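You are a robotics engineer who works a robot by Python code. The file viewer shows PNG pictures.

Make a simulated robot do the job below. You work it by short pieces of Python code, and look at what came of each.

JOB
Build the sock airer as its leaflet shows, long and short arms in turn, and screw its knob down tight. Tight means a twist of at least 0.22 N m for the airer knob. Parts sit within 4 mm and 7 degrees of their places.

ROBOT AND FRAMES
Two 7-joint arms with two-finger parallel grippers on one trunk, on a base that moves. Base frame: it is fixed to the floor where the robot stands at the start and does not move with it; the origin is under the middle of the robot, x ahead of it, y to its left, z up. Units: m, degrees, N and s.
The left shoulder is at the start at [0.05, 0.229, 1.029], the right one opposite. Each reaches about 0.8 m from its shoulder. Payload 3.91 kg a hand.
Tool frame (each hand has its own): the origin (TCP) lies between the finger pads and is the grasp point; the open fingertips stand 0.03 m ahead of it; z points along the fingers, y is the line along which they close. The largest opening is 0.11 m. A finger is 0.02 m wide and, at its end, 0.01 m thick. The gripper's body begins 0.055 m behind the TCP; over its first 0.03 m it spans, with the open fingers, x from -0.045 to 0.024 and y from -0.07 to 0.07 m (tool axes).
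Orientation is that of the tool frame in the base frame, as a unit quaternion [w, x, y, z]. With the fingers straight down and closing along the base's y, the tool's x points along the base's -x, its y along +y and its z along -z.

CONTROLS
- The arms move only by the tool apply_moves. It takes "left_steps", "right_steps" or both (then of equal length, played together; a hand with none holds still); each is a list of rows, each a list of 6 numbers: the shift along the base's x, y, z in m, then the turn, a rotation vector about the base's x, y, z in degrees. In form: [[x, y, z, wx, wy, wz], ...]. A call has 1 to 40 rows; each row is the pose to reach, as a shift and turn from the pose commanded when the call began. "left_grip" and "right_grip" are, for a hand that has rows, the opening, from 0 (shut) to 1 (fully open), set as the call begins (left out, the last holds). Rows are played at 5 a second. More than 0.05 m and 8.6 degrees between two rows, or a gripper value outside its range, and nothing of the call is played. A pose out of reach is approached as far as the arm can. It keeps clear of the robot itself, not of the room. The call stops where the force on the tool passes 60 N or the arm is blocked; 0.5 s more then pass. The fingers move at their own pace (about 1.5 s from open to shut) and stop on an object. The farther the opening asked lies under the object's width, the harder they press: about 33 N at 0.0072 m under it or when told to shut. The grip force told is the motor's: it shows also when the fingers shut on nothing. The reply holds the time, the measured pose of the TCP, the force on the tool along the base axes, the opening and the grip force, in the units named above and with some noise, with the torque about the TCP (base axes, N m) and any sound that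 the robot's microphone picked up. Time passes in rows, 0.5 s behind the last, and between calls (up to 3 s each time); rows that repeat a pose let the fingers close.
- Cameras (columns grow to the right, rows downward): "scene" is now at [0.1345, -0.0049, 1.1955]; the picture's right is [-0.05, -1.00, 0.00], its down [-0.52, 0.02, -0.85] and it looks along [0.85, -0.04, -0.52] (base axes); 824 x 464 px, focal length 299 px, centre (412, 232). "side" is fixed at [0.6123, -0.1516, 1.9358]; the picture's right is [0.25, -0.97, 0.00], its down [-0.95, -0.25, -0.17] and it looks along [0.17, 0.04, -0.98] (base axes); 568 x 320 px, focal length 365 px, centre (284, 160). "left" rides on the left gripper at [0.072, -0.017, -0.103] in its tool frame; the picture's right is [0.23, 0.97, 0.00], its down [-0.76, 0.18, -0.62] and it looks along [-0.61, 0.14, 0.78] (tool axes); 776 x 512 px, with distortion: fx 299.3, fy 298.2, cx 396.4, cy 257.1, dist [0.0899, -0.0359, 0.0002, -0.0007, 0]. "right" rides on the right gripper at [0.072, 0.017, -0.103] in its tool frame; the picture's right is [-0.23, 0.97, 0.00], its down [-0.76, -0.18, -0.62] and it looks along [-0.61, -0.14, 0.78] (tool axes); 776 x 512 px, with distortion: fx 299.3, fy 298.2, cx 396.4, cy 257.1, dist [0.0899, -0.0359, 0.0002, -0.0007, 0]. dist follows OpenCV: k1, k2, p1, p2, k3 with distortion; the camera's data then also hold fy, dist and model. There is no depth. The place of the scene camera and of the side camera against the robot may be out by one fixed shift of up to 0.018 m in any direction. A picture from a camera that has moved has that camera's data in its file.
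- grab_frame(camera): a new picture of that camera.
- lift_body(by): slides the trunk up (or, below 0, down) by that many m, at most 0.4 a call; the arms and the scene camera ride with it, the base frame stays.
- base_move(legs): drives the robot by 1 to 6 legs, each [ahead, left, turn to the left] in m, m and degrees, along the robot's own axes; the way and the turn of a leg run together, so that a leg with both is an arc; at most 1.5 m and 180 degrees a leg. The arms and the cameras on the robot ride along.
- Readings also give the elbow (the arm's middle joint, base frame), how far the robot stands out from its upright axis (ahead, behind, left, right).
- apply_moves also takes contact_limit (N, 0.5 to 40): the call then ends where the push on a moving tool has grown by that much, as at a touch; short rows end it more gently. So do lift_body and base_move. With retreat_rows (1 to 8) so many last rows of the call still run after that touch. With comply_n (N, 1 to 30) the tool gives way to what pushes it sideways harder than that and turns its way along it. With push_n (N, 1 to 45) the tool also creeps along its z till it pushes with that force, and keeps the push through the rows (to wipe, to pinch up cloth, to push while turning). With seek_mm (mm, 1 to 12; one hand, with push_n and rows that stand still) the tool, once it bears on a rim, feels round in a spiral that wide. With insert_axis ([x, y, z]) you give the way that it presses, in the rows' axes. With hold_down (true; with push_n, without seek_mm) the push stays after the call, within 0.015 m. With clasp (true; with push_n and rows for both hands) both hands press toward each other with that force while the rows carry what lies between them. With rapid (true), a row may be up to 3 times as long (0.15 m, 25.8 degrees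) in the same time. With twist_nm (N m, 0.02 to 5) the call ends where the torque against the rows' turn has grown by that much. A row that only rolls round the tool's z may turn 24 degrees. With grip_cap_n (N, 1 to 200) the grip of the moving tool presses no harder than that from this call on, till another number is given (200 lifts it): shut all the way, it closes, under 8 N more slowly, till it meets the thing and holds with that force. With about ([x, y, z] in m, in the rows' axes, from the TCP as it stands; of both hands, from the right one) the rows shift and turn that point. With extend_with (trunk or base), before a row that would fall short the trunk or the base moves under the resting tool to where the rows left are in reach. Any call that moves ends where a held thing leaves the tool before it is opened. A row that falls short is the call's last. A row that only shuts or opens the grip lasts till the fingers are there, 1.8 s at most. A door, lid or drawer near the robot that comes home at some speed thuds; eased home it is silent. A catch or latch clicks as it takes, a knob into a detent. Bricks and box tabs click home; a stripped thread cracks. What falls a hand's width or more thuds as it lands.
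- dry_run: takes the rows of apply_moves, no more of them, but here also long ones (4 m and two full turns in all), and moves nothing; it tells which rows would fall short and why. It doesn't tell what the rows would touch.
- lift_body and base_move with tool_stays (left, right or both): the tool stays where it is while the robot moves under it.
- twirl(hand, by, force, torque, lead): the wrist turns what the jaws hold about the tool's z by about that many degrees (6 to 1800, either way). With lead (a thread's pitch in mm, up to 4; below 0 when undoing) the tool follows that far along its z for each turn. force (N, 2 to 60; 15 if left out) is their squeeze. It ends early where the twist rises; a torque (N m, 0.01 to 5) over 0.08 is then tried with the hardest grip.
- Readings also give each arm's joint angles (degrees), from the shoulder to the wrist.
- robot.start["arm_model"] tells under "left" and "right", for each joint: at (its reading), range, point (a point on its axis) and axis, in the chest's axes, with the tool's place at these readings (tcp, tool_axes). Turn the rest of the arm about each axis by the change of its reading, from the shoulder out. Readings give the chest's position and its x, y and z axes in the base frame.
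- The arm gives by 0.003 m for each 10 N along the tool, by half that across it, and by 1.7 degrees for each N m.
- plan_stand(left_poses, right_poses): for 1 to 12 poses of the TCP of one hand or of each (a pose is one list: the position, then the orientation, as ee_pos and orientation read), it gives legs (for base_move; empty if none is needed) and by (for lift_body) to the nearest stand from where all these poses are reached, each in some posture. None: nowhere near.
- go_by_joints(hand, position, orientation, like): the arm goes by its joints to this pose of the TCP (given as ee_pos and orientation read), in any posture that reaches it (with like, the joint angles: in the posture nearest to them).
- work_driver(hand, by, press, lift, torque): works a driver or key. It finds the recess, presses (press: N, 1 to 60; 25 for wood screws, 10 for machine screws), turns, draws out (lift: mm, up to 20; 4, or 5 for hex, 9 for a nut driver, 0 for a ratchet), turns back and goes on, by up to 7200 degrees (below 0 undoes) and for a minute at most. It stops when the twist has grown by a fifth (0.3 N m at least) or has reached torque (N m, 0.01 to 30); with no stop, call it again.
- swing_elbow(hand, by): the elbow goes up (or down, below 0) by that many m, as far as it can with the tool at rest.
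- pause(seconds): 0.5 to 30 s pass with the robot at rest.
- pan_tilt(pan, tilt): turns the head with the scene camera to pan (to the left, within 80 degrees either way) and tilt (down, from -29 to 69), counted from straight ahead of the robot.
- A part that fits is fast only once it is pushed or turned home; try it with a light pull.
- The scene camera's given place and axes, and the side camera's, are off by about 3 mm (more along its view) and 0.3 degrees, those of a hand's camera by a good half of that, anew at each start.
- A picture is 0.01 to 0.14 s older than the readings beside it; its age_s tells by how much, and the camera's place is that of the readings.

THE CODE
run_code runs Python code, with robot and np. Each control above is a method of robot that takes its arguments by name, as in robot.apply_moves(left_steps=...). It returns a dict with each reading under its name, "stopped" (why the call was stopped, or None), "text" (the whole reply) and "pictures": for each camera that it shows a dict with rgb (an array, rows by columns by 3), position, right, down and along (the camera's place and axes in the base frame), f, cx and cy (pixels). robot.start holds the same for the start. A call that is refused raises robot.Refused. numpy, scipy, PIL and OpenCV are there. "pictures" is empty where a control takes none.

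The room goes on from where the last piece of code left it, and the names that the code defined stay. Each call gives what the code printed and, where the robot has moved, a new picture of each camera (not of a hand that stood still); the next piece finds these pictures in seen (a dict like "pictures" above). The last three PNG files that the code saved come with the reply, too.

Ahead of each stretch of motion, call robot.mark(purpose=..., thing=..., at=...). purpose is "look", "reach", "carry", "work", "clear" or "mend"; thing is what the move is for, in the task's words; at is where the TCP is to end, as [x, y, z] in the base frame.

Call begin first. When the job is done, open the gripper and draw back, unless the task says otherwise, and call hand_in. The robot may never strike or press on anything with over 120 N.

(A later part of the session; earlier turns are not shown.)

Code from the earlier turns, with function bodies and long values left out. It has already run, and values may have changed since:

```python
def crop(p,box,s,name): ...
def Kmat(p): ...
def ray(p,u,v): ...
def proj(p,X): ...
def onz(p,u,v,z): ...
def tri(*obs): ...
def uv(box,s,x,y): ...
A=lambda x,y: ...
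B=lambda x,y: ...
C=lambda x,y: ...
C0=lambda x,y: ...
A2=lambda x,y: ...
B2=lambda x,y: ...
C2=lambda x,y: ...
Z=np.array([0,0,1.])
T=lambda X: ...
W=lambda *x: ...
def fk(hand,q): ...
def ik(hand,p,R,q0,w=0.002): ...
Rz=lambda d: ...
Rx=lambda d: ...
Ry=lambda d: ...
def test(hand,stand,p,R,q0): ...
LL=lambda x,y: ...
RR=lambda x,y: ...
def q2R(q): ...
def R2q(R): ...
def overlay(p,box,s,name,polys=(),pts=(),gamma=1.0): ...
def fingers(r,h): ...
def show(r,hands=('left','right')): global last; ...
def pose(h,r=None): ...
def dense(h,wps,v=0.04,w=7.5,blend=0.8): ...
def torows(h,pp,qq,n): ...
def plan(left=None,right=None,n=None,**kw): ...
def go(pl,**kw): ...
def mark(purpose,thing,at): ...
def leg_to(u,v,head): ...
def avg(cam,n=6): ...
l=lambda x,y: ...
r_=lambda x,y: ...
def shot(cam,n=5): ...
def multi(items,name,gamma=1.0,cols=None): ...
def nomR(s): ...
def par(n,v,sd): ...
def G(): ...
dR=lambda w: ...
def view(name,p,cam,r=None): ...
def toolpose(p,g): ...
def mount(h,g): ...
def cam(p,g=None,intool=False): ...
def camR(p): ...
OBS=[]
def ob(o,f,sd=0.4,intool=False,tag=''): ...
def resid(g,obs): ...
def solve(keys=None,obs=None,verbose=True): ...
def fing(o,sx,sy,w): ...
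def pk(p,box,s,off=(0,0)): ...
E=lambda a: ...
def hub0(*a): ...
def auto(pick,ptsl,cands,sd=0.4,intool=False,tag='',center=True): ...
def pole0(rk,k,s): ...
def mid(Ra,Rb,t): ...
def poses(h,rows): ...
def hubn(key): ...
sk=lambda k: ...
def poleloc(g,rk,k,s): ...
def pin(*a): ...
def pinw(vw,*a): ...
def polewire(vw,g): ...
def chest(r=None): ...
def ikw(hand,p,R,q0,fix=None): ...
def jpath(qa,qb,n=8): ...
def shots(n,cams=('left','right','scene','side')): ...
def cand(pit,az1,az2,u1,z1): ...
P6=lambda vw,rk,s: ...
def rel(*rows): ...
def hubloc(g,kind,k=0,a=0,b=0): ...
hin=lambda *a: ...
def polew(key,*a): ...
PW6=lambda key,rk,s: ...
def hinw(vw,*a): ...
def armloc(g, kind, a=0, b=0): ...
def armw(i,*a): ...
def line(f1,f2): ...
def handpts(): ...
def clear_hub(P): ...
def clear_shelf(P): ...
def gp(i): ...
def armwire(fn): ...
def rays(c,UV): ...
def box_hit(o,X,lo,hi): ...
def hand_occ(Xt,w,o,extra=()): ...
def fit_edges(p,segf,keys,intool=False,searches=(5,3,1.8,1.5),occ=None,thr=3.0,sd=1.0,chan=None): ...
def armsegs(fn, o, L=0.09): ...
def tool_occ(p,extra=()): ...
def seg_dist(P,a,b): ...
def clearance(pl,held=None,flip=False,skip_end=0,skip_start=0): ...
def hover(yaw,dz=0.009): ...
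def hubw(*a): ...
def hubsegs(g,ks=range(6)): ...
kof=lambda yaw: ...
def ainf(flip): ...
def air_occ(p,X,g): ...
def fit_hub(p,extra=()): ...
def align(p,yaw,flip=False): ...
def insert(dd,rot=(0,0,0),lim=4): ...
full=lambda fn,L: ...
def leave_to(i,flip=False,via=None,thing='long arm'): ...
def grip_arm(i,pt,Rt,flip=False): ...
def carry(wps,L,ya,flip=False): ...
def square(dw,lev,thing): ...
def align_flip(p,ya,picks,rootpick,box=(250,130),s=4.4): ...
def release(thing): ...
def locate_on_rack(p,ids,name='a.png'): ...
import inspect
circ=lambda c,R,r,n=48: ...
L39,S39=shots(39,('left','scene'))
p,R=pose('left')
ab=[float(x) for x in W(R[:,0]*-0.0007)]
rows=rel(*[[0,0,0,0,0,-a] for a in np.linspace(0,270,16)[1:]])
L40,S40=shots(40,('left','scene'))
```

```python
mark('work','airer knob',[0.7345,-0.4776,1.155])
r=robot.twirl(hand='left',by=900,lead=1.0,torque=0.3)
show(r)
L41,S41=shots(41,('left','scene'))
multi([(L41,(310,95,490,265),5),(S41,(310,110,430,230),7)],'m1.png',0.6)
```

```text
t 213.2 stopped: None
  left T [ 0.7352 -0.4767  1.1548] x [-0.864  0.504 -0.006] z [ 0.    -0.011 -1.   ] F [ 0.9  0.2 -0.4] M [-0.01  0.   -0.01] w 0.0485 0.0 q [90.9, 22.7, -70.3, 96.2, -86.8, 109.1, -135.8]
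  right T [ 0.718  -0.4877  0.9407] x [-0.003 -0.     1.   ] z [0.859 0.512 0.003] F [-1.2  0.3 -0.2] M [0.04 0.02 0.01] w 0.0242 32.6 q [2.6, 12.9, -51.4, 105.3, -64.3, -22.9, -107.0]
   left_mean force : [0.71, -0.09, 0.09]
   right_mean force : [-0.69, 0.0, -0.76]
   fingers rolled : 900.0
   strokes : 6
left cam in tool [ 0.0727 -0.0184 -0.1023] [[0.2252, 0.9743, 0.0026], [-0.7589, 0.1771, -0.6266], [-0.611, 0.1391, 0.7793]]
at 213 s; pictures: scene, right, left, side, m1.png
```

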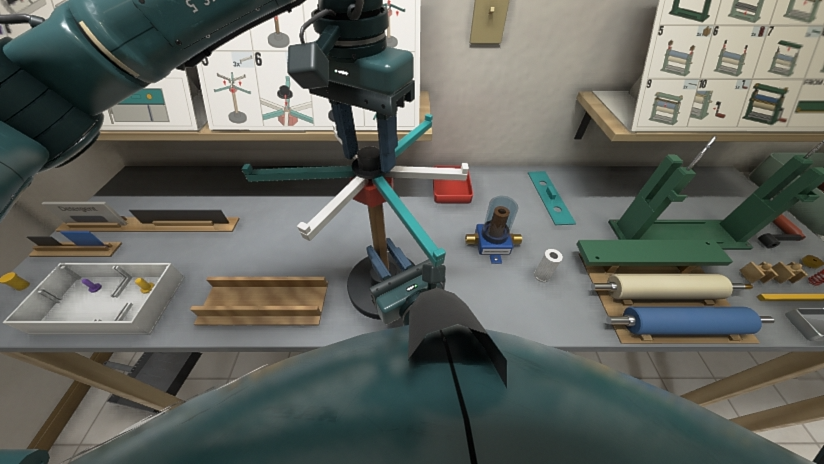

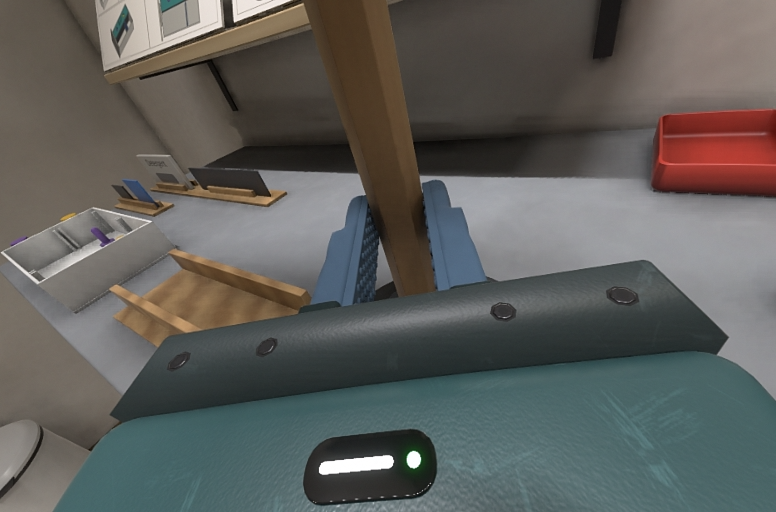

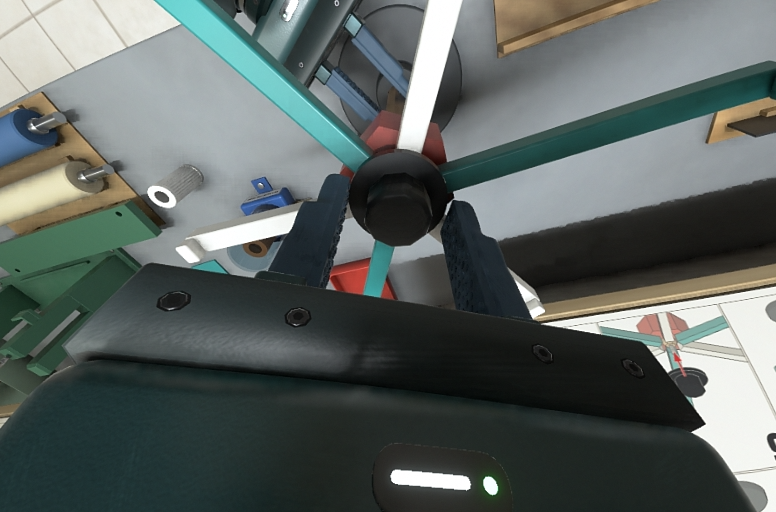

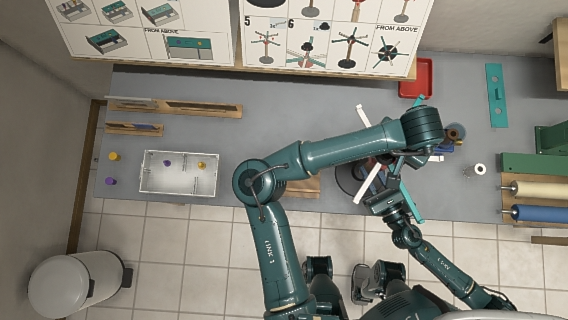

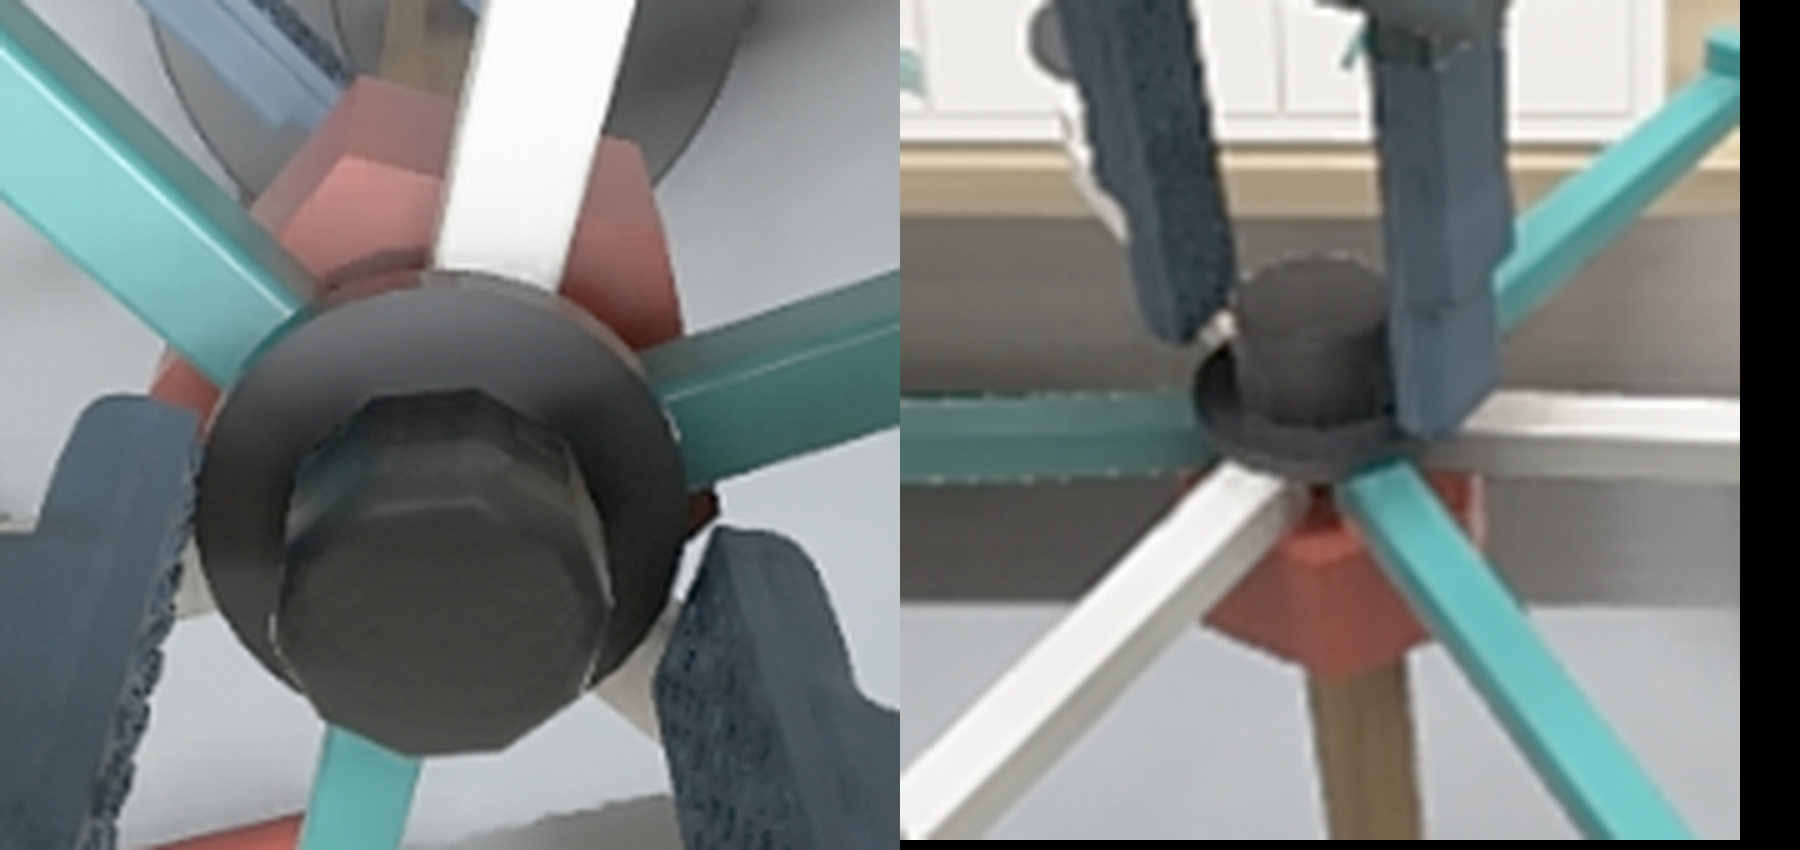

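```python
mark('work','airer knob',[0.735,-0.477,1.152])
r=robot.twirl(hand='left',by=1440,lead=1.0,torque=0.3)
show(r)
print(r['text'][-700:])
L42,S42=shots(42,('left','scene'))
multi([(L42,(310,95,490,265),5),(S42,(310,110,430,230),7)],'m1.png',0.6)
```

```text
t 234.6 stopped: the twist at the wrist rose to the torque asked for
  left T [ 0.7358 -0.4769  1.1539] x [-0.749 -0.663  0.005] z [ 0.    -0.008 -1.   ] F [ 0.6 -0.9  0.1] M [ 0.02 -0.    0.  ] w 0.0489 0.0 q [91.4, 22.9, -71.3, 96.2, -86.4, 108.5, -64.1]
  right T [ 0.7182 -0.4875  0.9407] x [-0.003 -0.002  1.   ] z [0.86  0.511 0.003] F [-0.5  0.4 -0.2] M [ 0.07 -0.    0.05] w 0.0242 33.1 q [2.6, 12.9, -51.3, 105.2, -64.4, -22.8, -106.8]
   left_mean force : [0.29, 0.01, 0.28]
   right_mean force : [-0.08, 0.83, -0.17]
   fingers rolled : 284.0
   strokes : 4
 -0.3443, 0.9407]
right_orientation: [-0.251, 0.66, 0.25, 0.662]
right_force: [-0.6, 0.3, -0.2]
right_mean force: [-0.08, 0.83, -0.17]
right_ft_torque: [0.07, 0.01, 0.05]
right_width: 0.0242
right_gripper_force: 33.1
right_joint angles: [2.6, 12.9, -51.3, 105.2, -64.4, -22.8, -106.8]
right_elbow: [0.516, -0.7397, 0.9264]
trunk travel left (down, up): [-0.45, 0.053]
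robot x, y, heading: [0.3926, -0.4739, 10.7]
stands out: [0.495, 0.295, 0.398, 0.347]
chest position: [0.3901, -0.474, 1.2304]
chest axes: [[0.9834, 0.1816, 0.0], [-0.1816, 0.9834, -0.0001], [0.0, 0.0001, 1.0]]
head pan, tilt: [0.1, 47.9]
fingers rolled: 284.0
strokes: 4
stopped: the twist at the wrist rose to the torque asked for
left cam in tool [ 0.074  -0.0161 -0.1022] [[0.2267, 0.974, 0.0023], [-0.7615, 0.1787, -0.6231], [-0.6073, 0.1395, 0.7822]]
at 235 s; pictures: scene, right, left, side, m1.png
```

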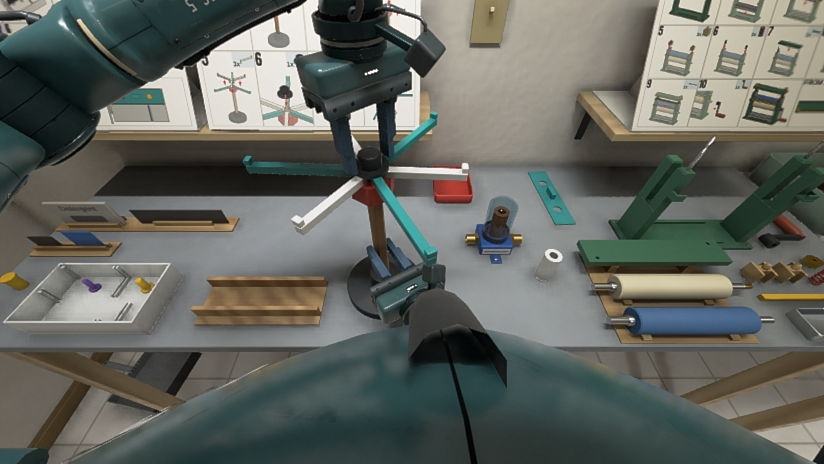

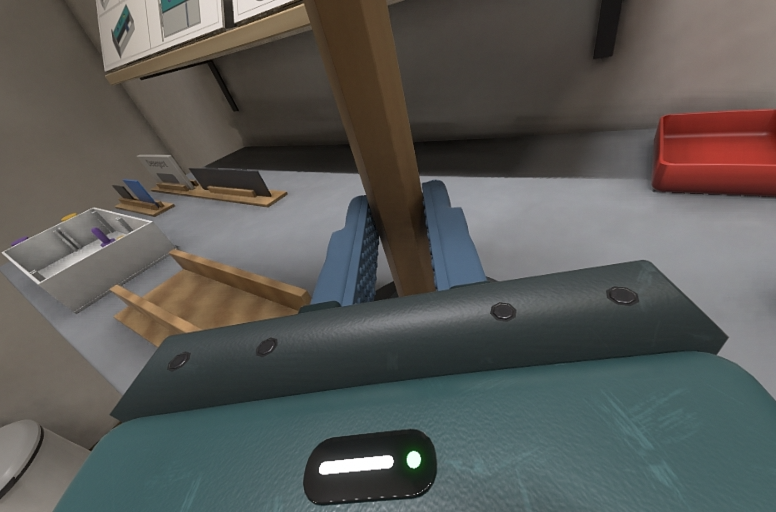

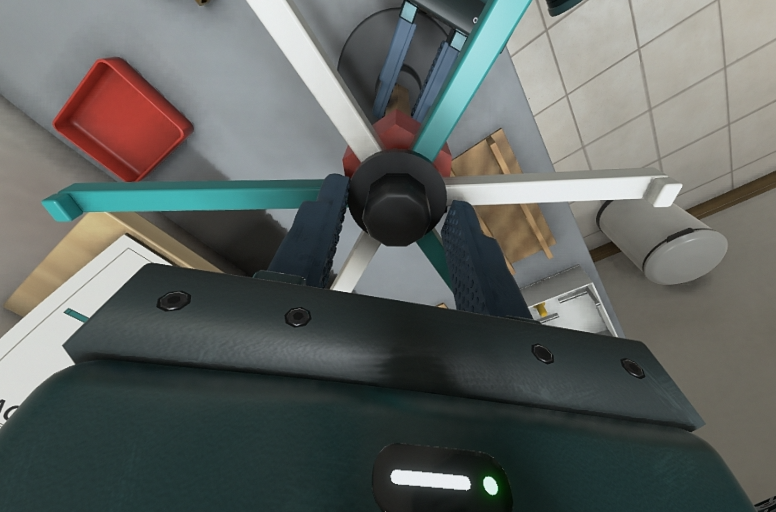

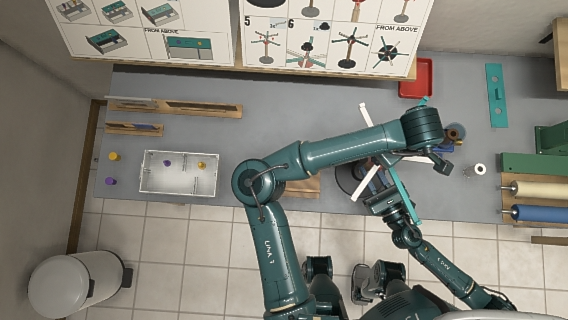

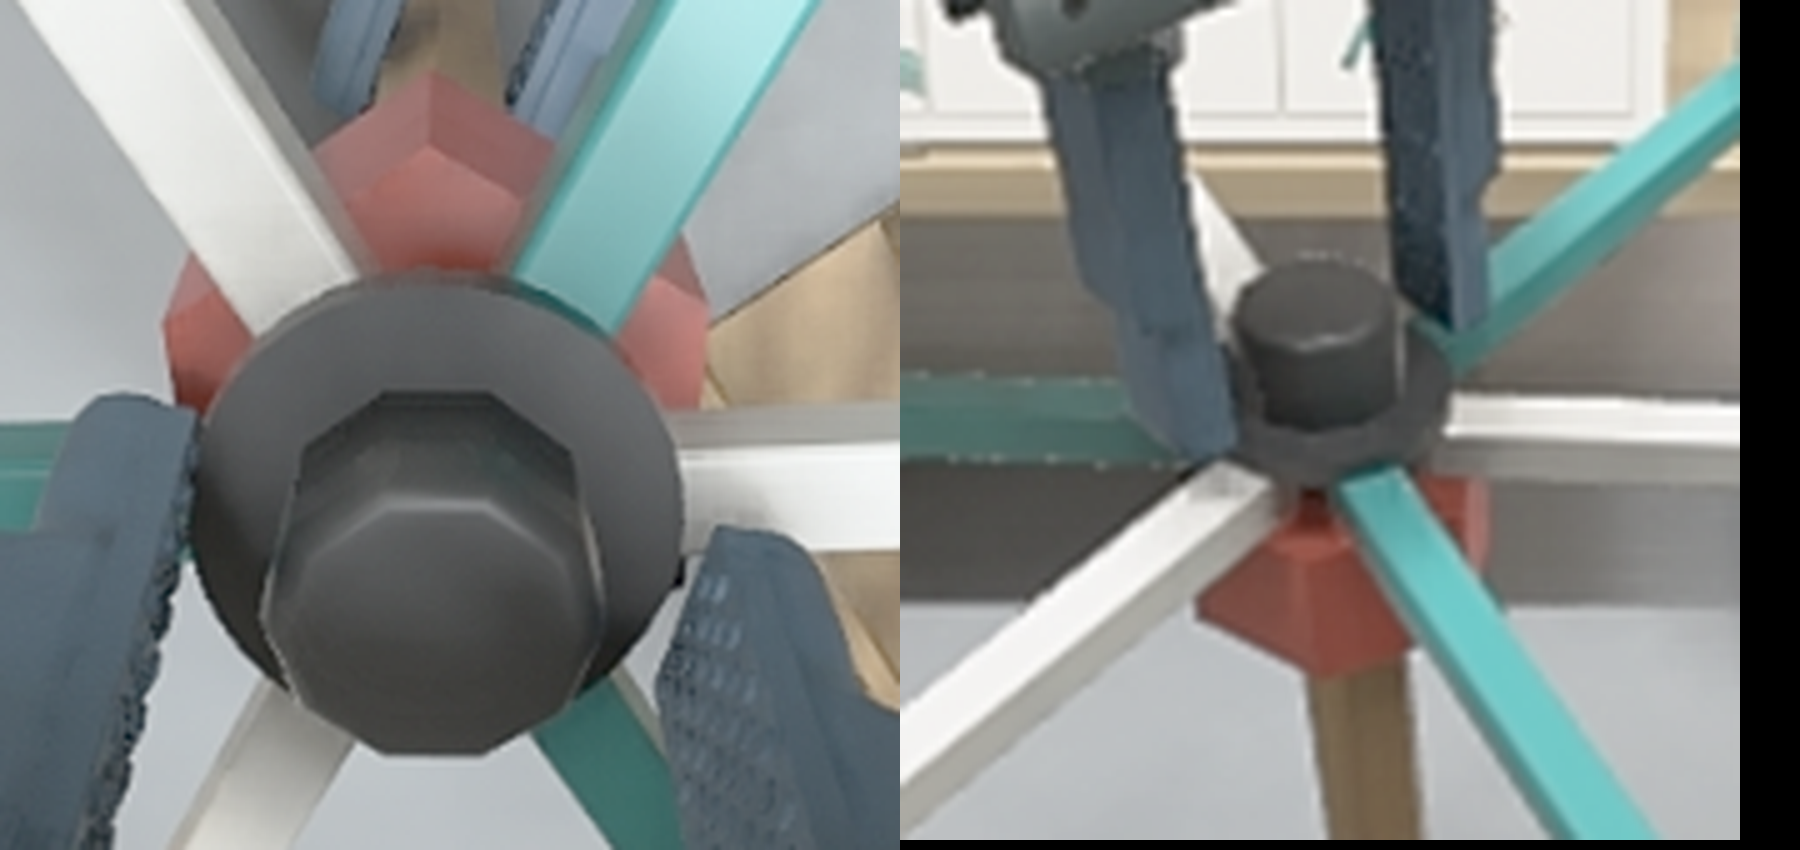

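```python
g=G()
overlay(cam(L42),(310,95,490,265),6,'o1.png',[],gamma=0.7)
R42,D42=shots(42,('right','side'))
multi([(S41,(230,100,490,330),3.5),(S42,(230,100,490,330),3.5)],'m1.png',0.8)
multi([(L42,(0,0,776,330),2.3)],'m2.png',0.8)
```

```text
right cam in tool [ 0.0719  0.0164 -0.1027] [[-0.2266, 0.974, -0.0011], [-0.7615, -0.1778, -0.6233], [-0.6073, -0.1404, 0.782]]
at 235 s; pictures: o1.png, m1.png, m2.png
```

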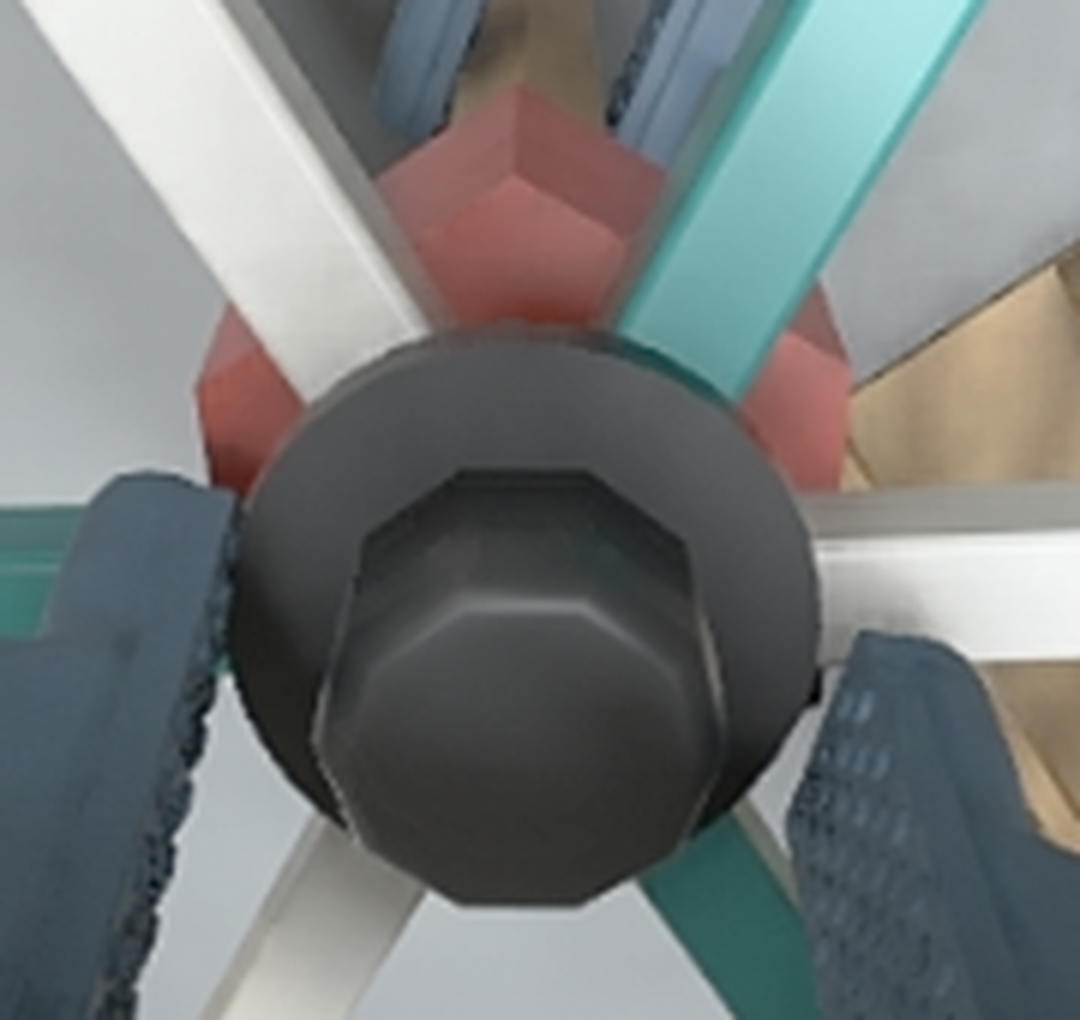

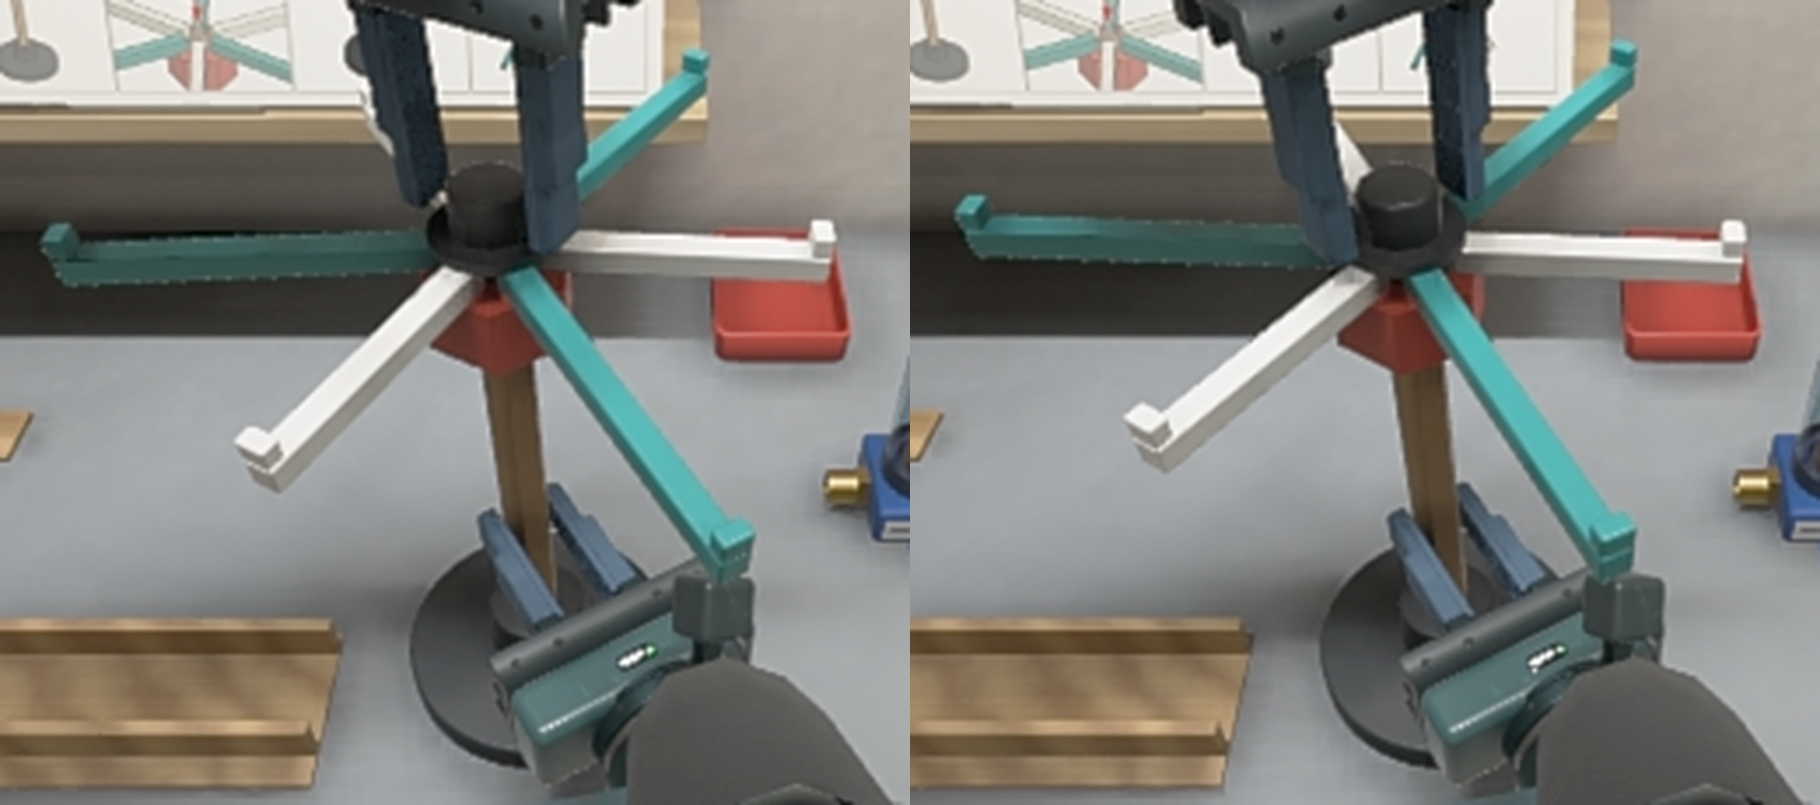

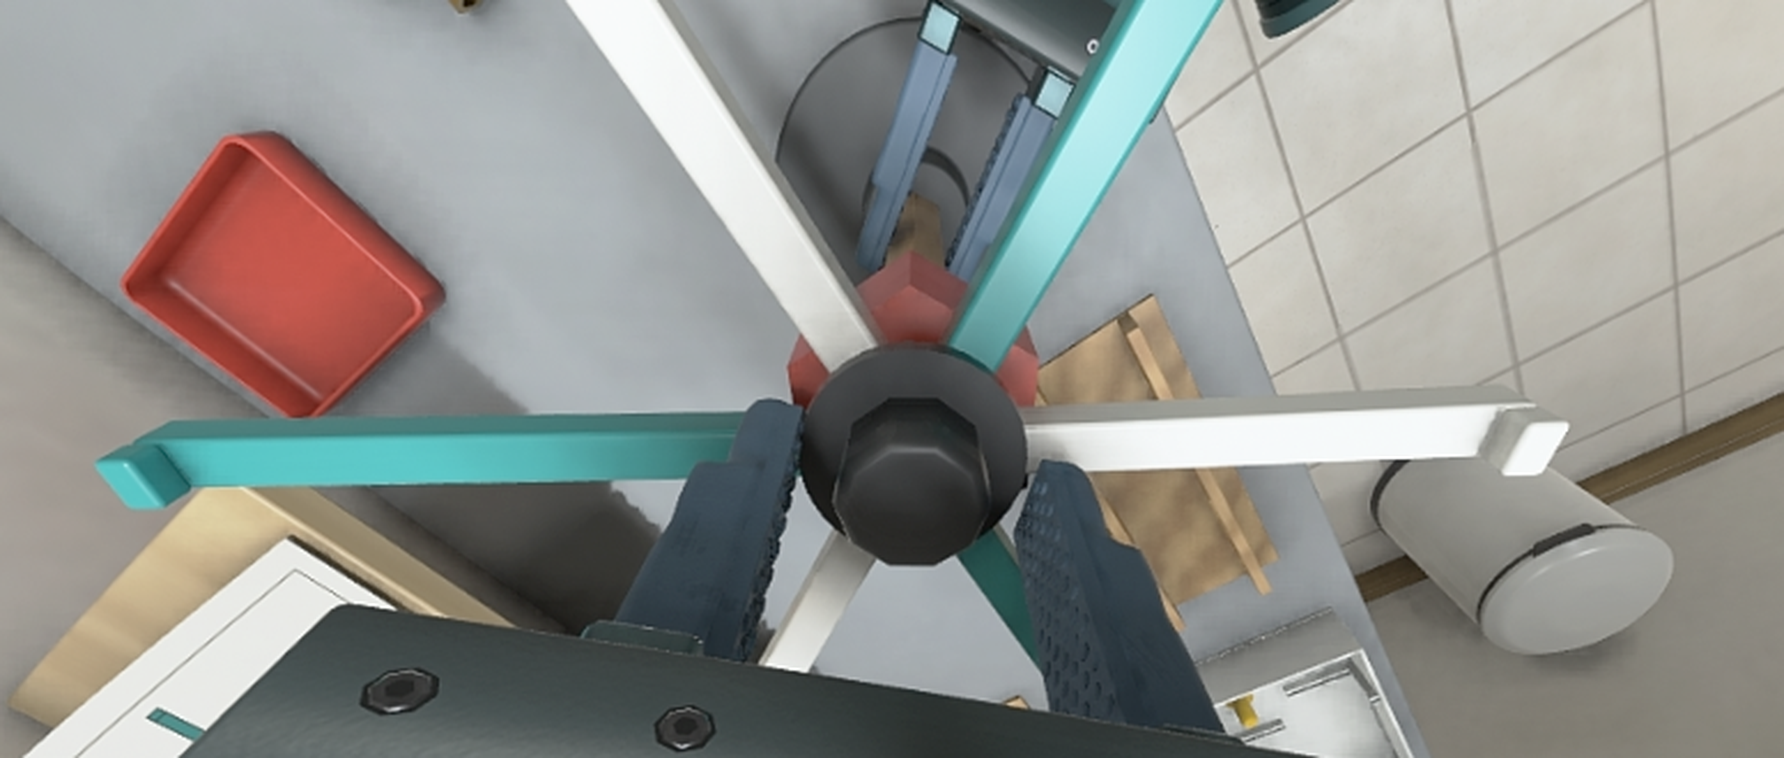

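```python
n0=len(OBS)
par('hw',[0.7355,-0.4775,1.1008,0,0.3,-3],[.003,.003,.001,.3,.3,3])
f=pk(L42,(310,95),6)
for q in [(514,176),(196,387),(846,363)]: auto(f,[q],[hubw('top',k) for k in range(6)],0.35,center=False)
for q in [(519,85)]: auto(f,[q],[hubw('bot',k) for k in range(6)],0.35,center=False)
solve(['hw'],OBS[n0:])
g=G()
multi([(D42,(330,80,460,240),6)],'m1.png',0.8)
```

```text
rms 0.66 []
hw [ 0.7357 -0.4771  1.1001  0.1802  0.2611 -3.2415] +- [0.0002 0.0002 0.0006 0.2612 0.2567 0.2733]
at 235 s; pictures: m1.png
```

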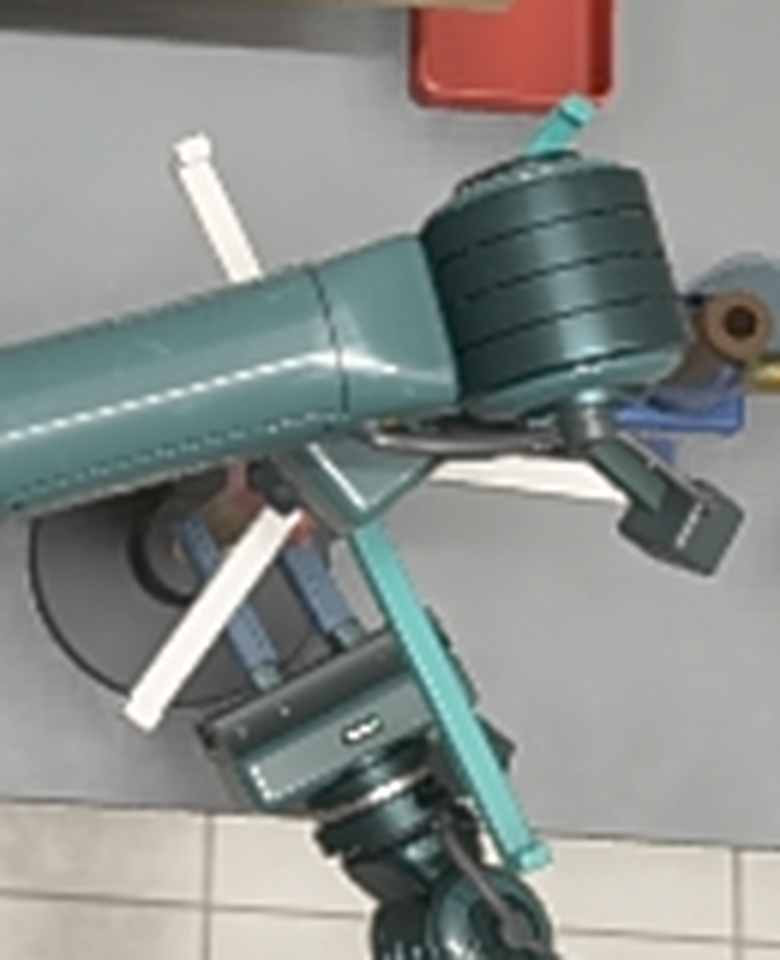

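```python
def armpolys(g):
    c=g['hw'][:3]; Rh=dR(g['hw'][3:]); P=[]
    for k,(ang,L) in enumerate([(-30,0.155),(30,0.115),(90,0.155),(150,0.115),(210,0.155),(270,0.115)]):
        F=lambda x,y,z:c+Rh@((0.0147+x)*E(ang)+y*E(ang+90)+z*Z)
        w=0.0057;h=0.0106
        P.append([F(0.011,-w,h),F(L,-w,h),F(L,w,h),F(0.011,w,h)])
        P.append([F(L-0.009,-w,h+0.009),F(L,-w,h+0.009),F(L,w,h+0.009),F(L-0.009,w,h+0.009),F(L-0.009,-w,h+0.009)])
    return P
g=G(); P=armpolys(g)+[list(s) for s in hubsegs(g,[])]
overlay(cam(L42),(0,0,776,330),2.3,'o1.png',P,gamma=0.8)
overlay(cam(S42),(230,100,490,280),6,'o2.png',P,gamma=0.8)
overlay(cam(D42),(330,80,460,240),6,'o3.png',P,gamma=0.8)
```

```text
at 235 s; pictures: o1.png, o2.png, o3.png
```

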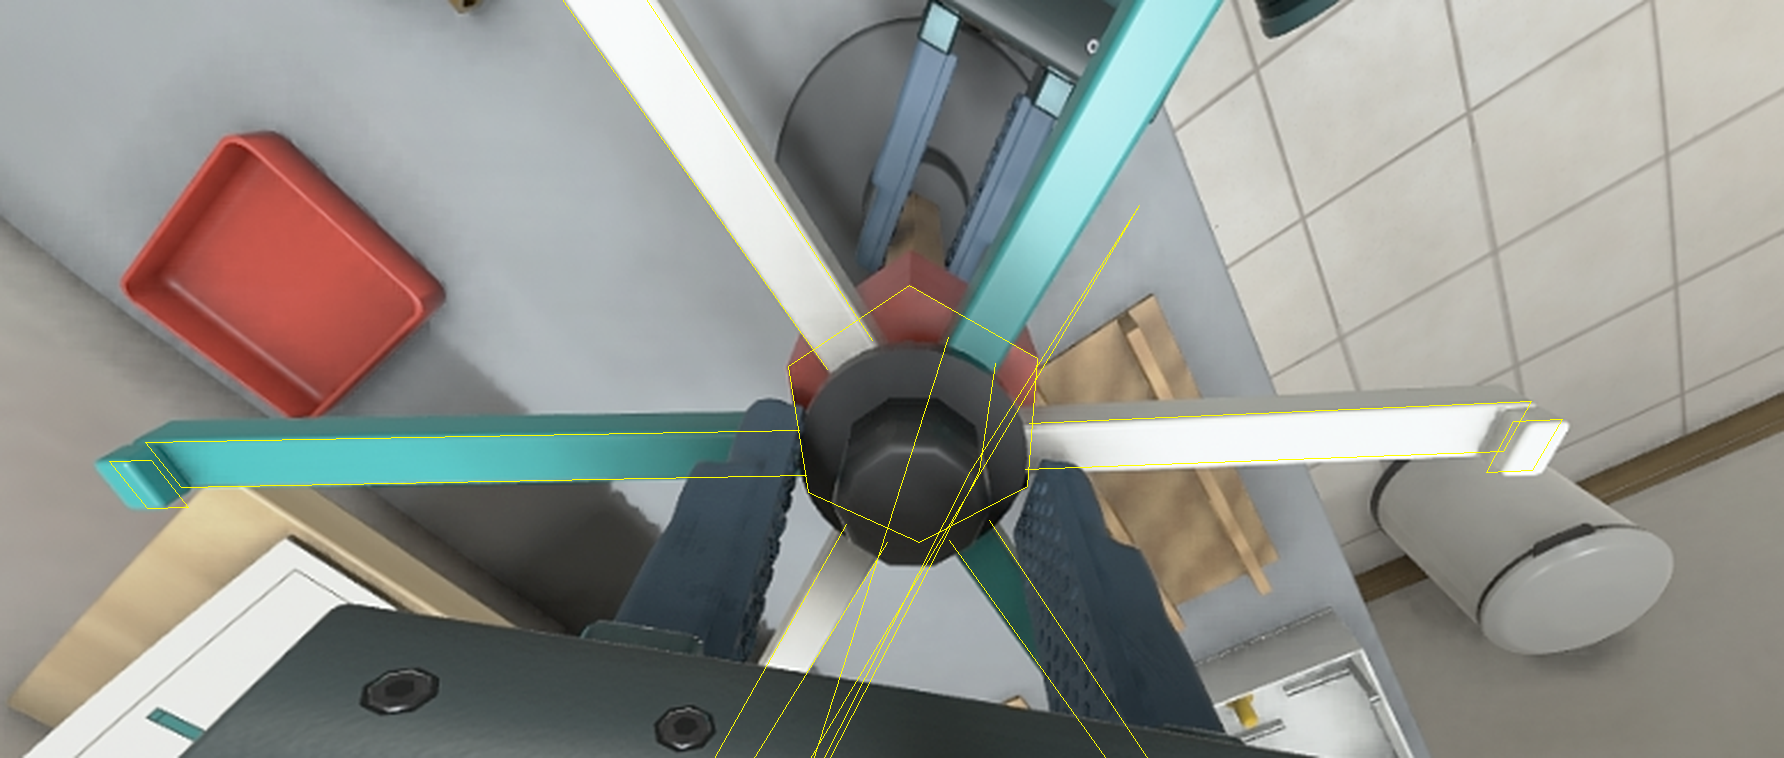

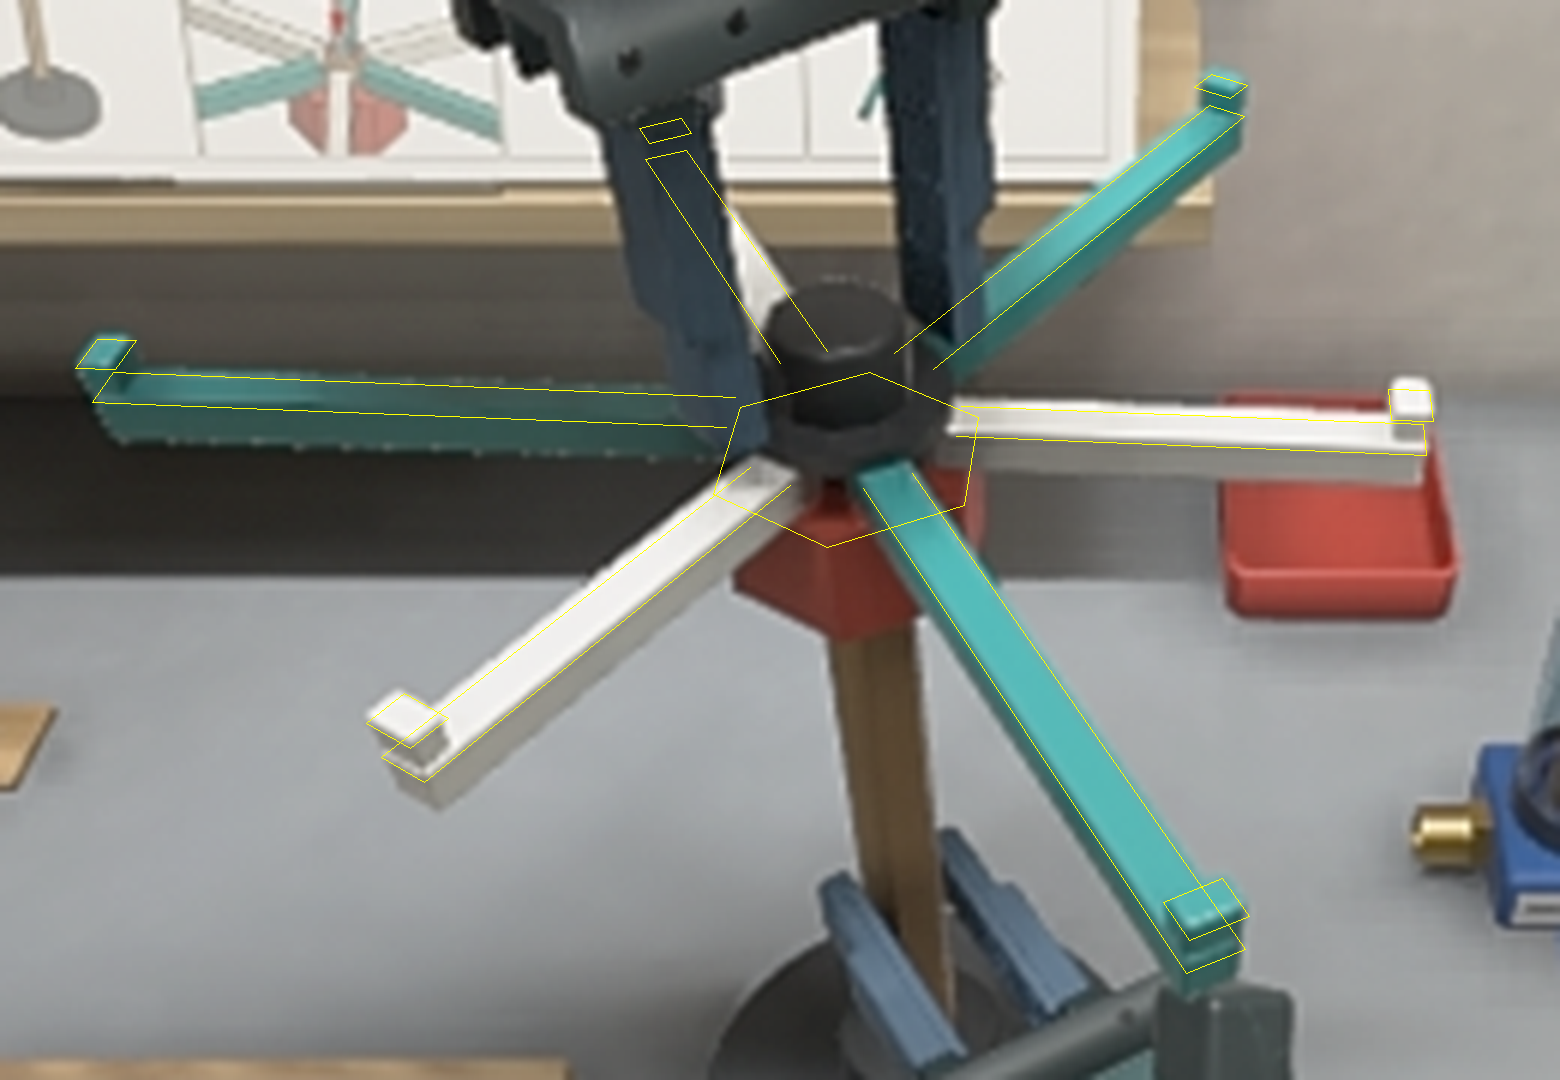

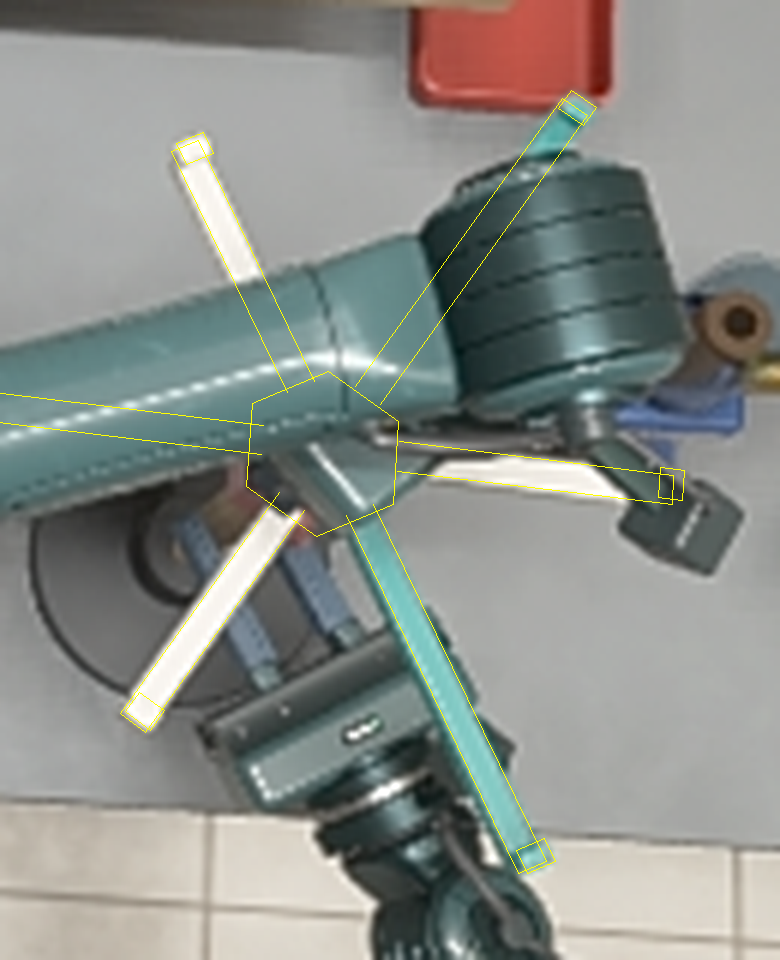

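```python
names=[k for k in globals() if k.startswith('R') and k[1:].isdigit()]; print(names)
prev=globals()[[n for n in names if n!='R42' and isinstance(globals()[n],dict)][-1]]
print(prev['name'])
g=G()
def polepolys(ang,c0,c1):
    return [[c0+ (c1-c0)*t+0.0145*E(ang+60*k) for t in np.linspace(0,0.75,12)] for k in range(6)]
c0=np.array([0.7339,-0.4775,0.86]); c1=np.array([0.7357,-0.4772,1.07])
overlay(cam(R42),(280,0,480,300),3.5,'o1.png',polepolys(0,c0,c1),gamma=0.6)
multi([(prev,(280,0,480,300),3.5),(R42,(280,0,480,300),3.5)],'m1.png',0.6)
for p in (prev,R42):
    for y in (20,100,160):
        row=p['rgb'][y-1:y+2,290:440].astype(float).mean(0).sum(1)
        d=np.abs(np.convolve(row,[1,1,0,-1,-1],'same'))[3:-3]
        from scipy.signal import find_peaks
        pk_,_=find_peaks(d,height=10,distance=4)
        print(p['name'],y,[(int(i+293),int(d[i])) for i in pk_])
```

```text
['R0', 'R1', 'R2', 'R3', 'R4', 'R5', 'R7', 'R8', 'R9', 'R10', 'R13', 'R42']
R13
R13 20 [(298, 10), (310, 240), (316, 17), (323, 42), (368, 79), (375, 10), (384, 16), (391, 320), (409, 45), (418, 245), (422, 31), (428, 29)]
R13 100 [(324, 49), (335, 150), (340, 33), (346, 32), (385, 62), (399, 19), (406, 80), (410, 17), (415, 11), (421, 15), (433, 112)]
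R13 160 [(354, 289), (358, 36), (365, 51), (399, 64), (407, 21), (411, 23), (418, 234)]
R42 20 [(298, 12), (309, 284), (319, 50), (364, 77), (390, 96)]
R42 100 [(335, 30), (343, 27), (383, 66), (398, 17), (405, 87)]
R42 160 [(354, 258), (358, 30), (363, 83), (397, 68), (406, 18), (410, 16), (416, 220)]
at 235 s; pictures: o1.png, m1.png
```

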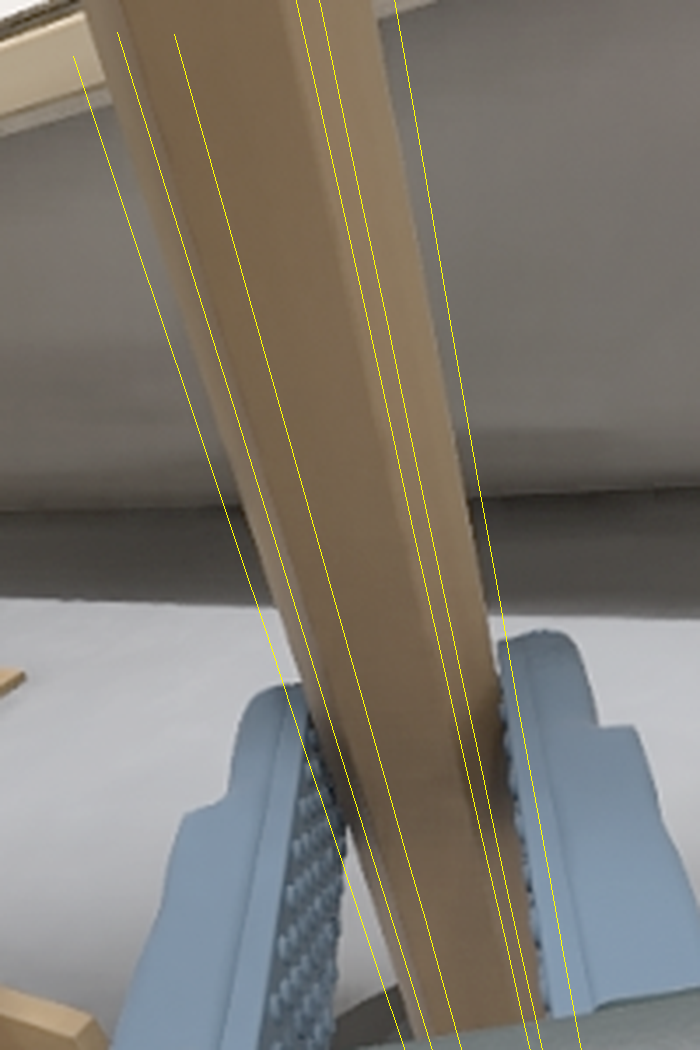

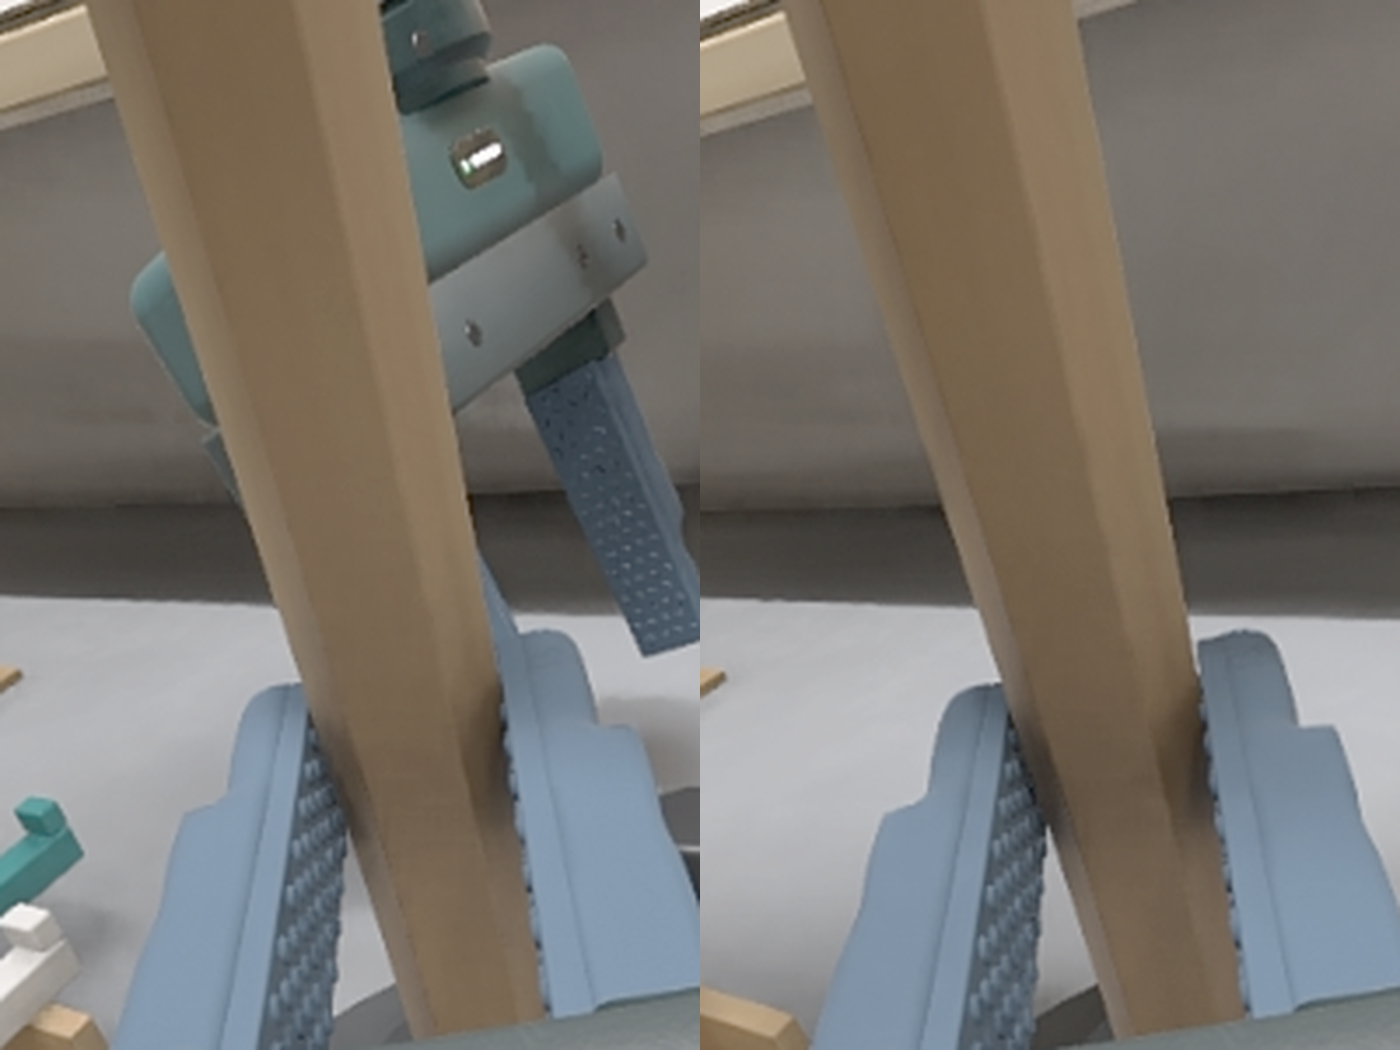

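```python
pL,RL=pose('left'); pR,RR=pose('right')
for name,wps in {
 'back8':[(pR-0.08*RR[:,2],RR)],
 'back10':[(pR-0.10*RR[:,2],RR)],
 'back+right':[(pR-0.05*RR[:,2],RR),(np.array([0.655,-0.585,0.941]),Rz(12)@RR)],
 'back+right2':[(pR-0.05*RR[:,2],RR),(np.array([0.655,-0.585,0.941]),RR)],
 }.items():
    pl=plan(left=[(pL+0.10*Z,RL)],right=wps)
    print(name,len(pl['left_steps']),robot.dry_run(**pl)['text'][:400])
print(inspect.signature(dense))
```

```text
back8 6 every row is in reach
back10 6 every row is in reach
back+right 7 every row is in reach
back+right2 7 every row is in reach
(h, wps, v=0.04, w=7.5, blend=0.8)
at 235 s; pictures: scene, side
```

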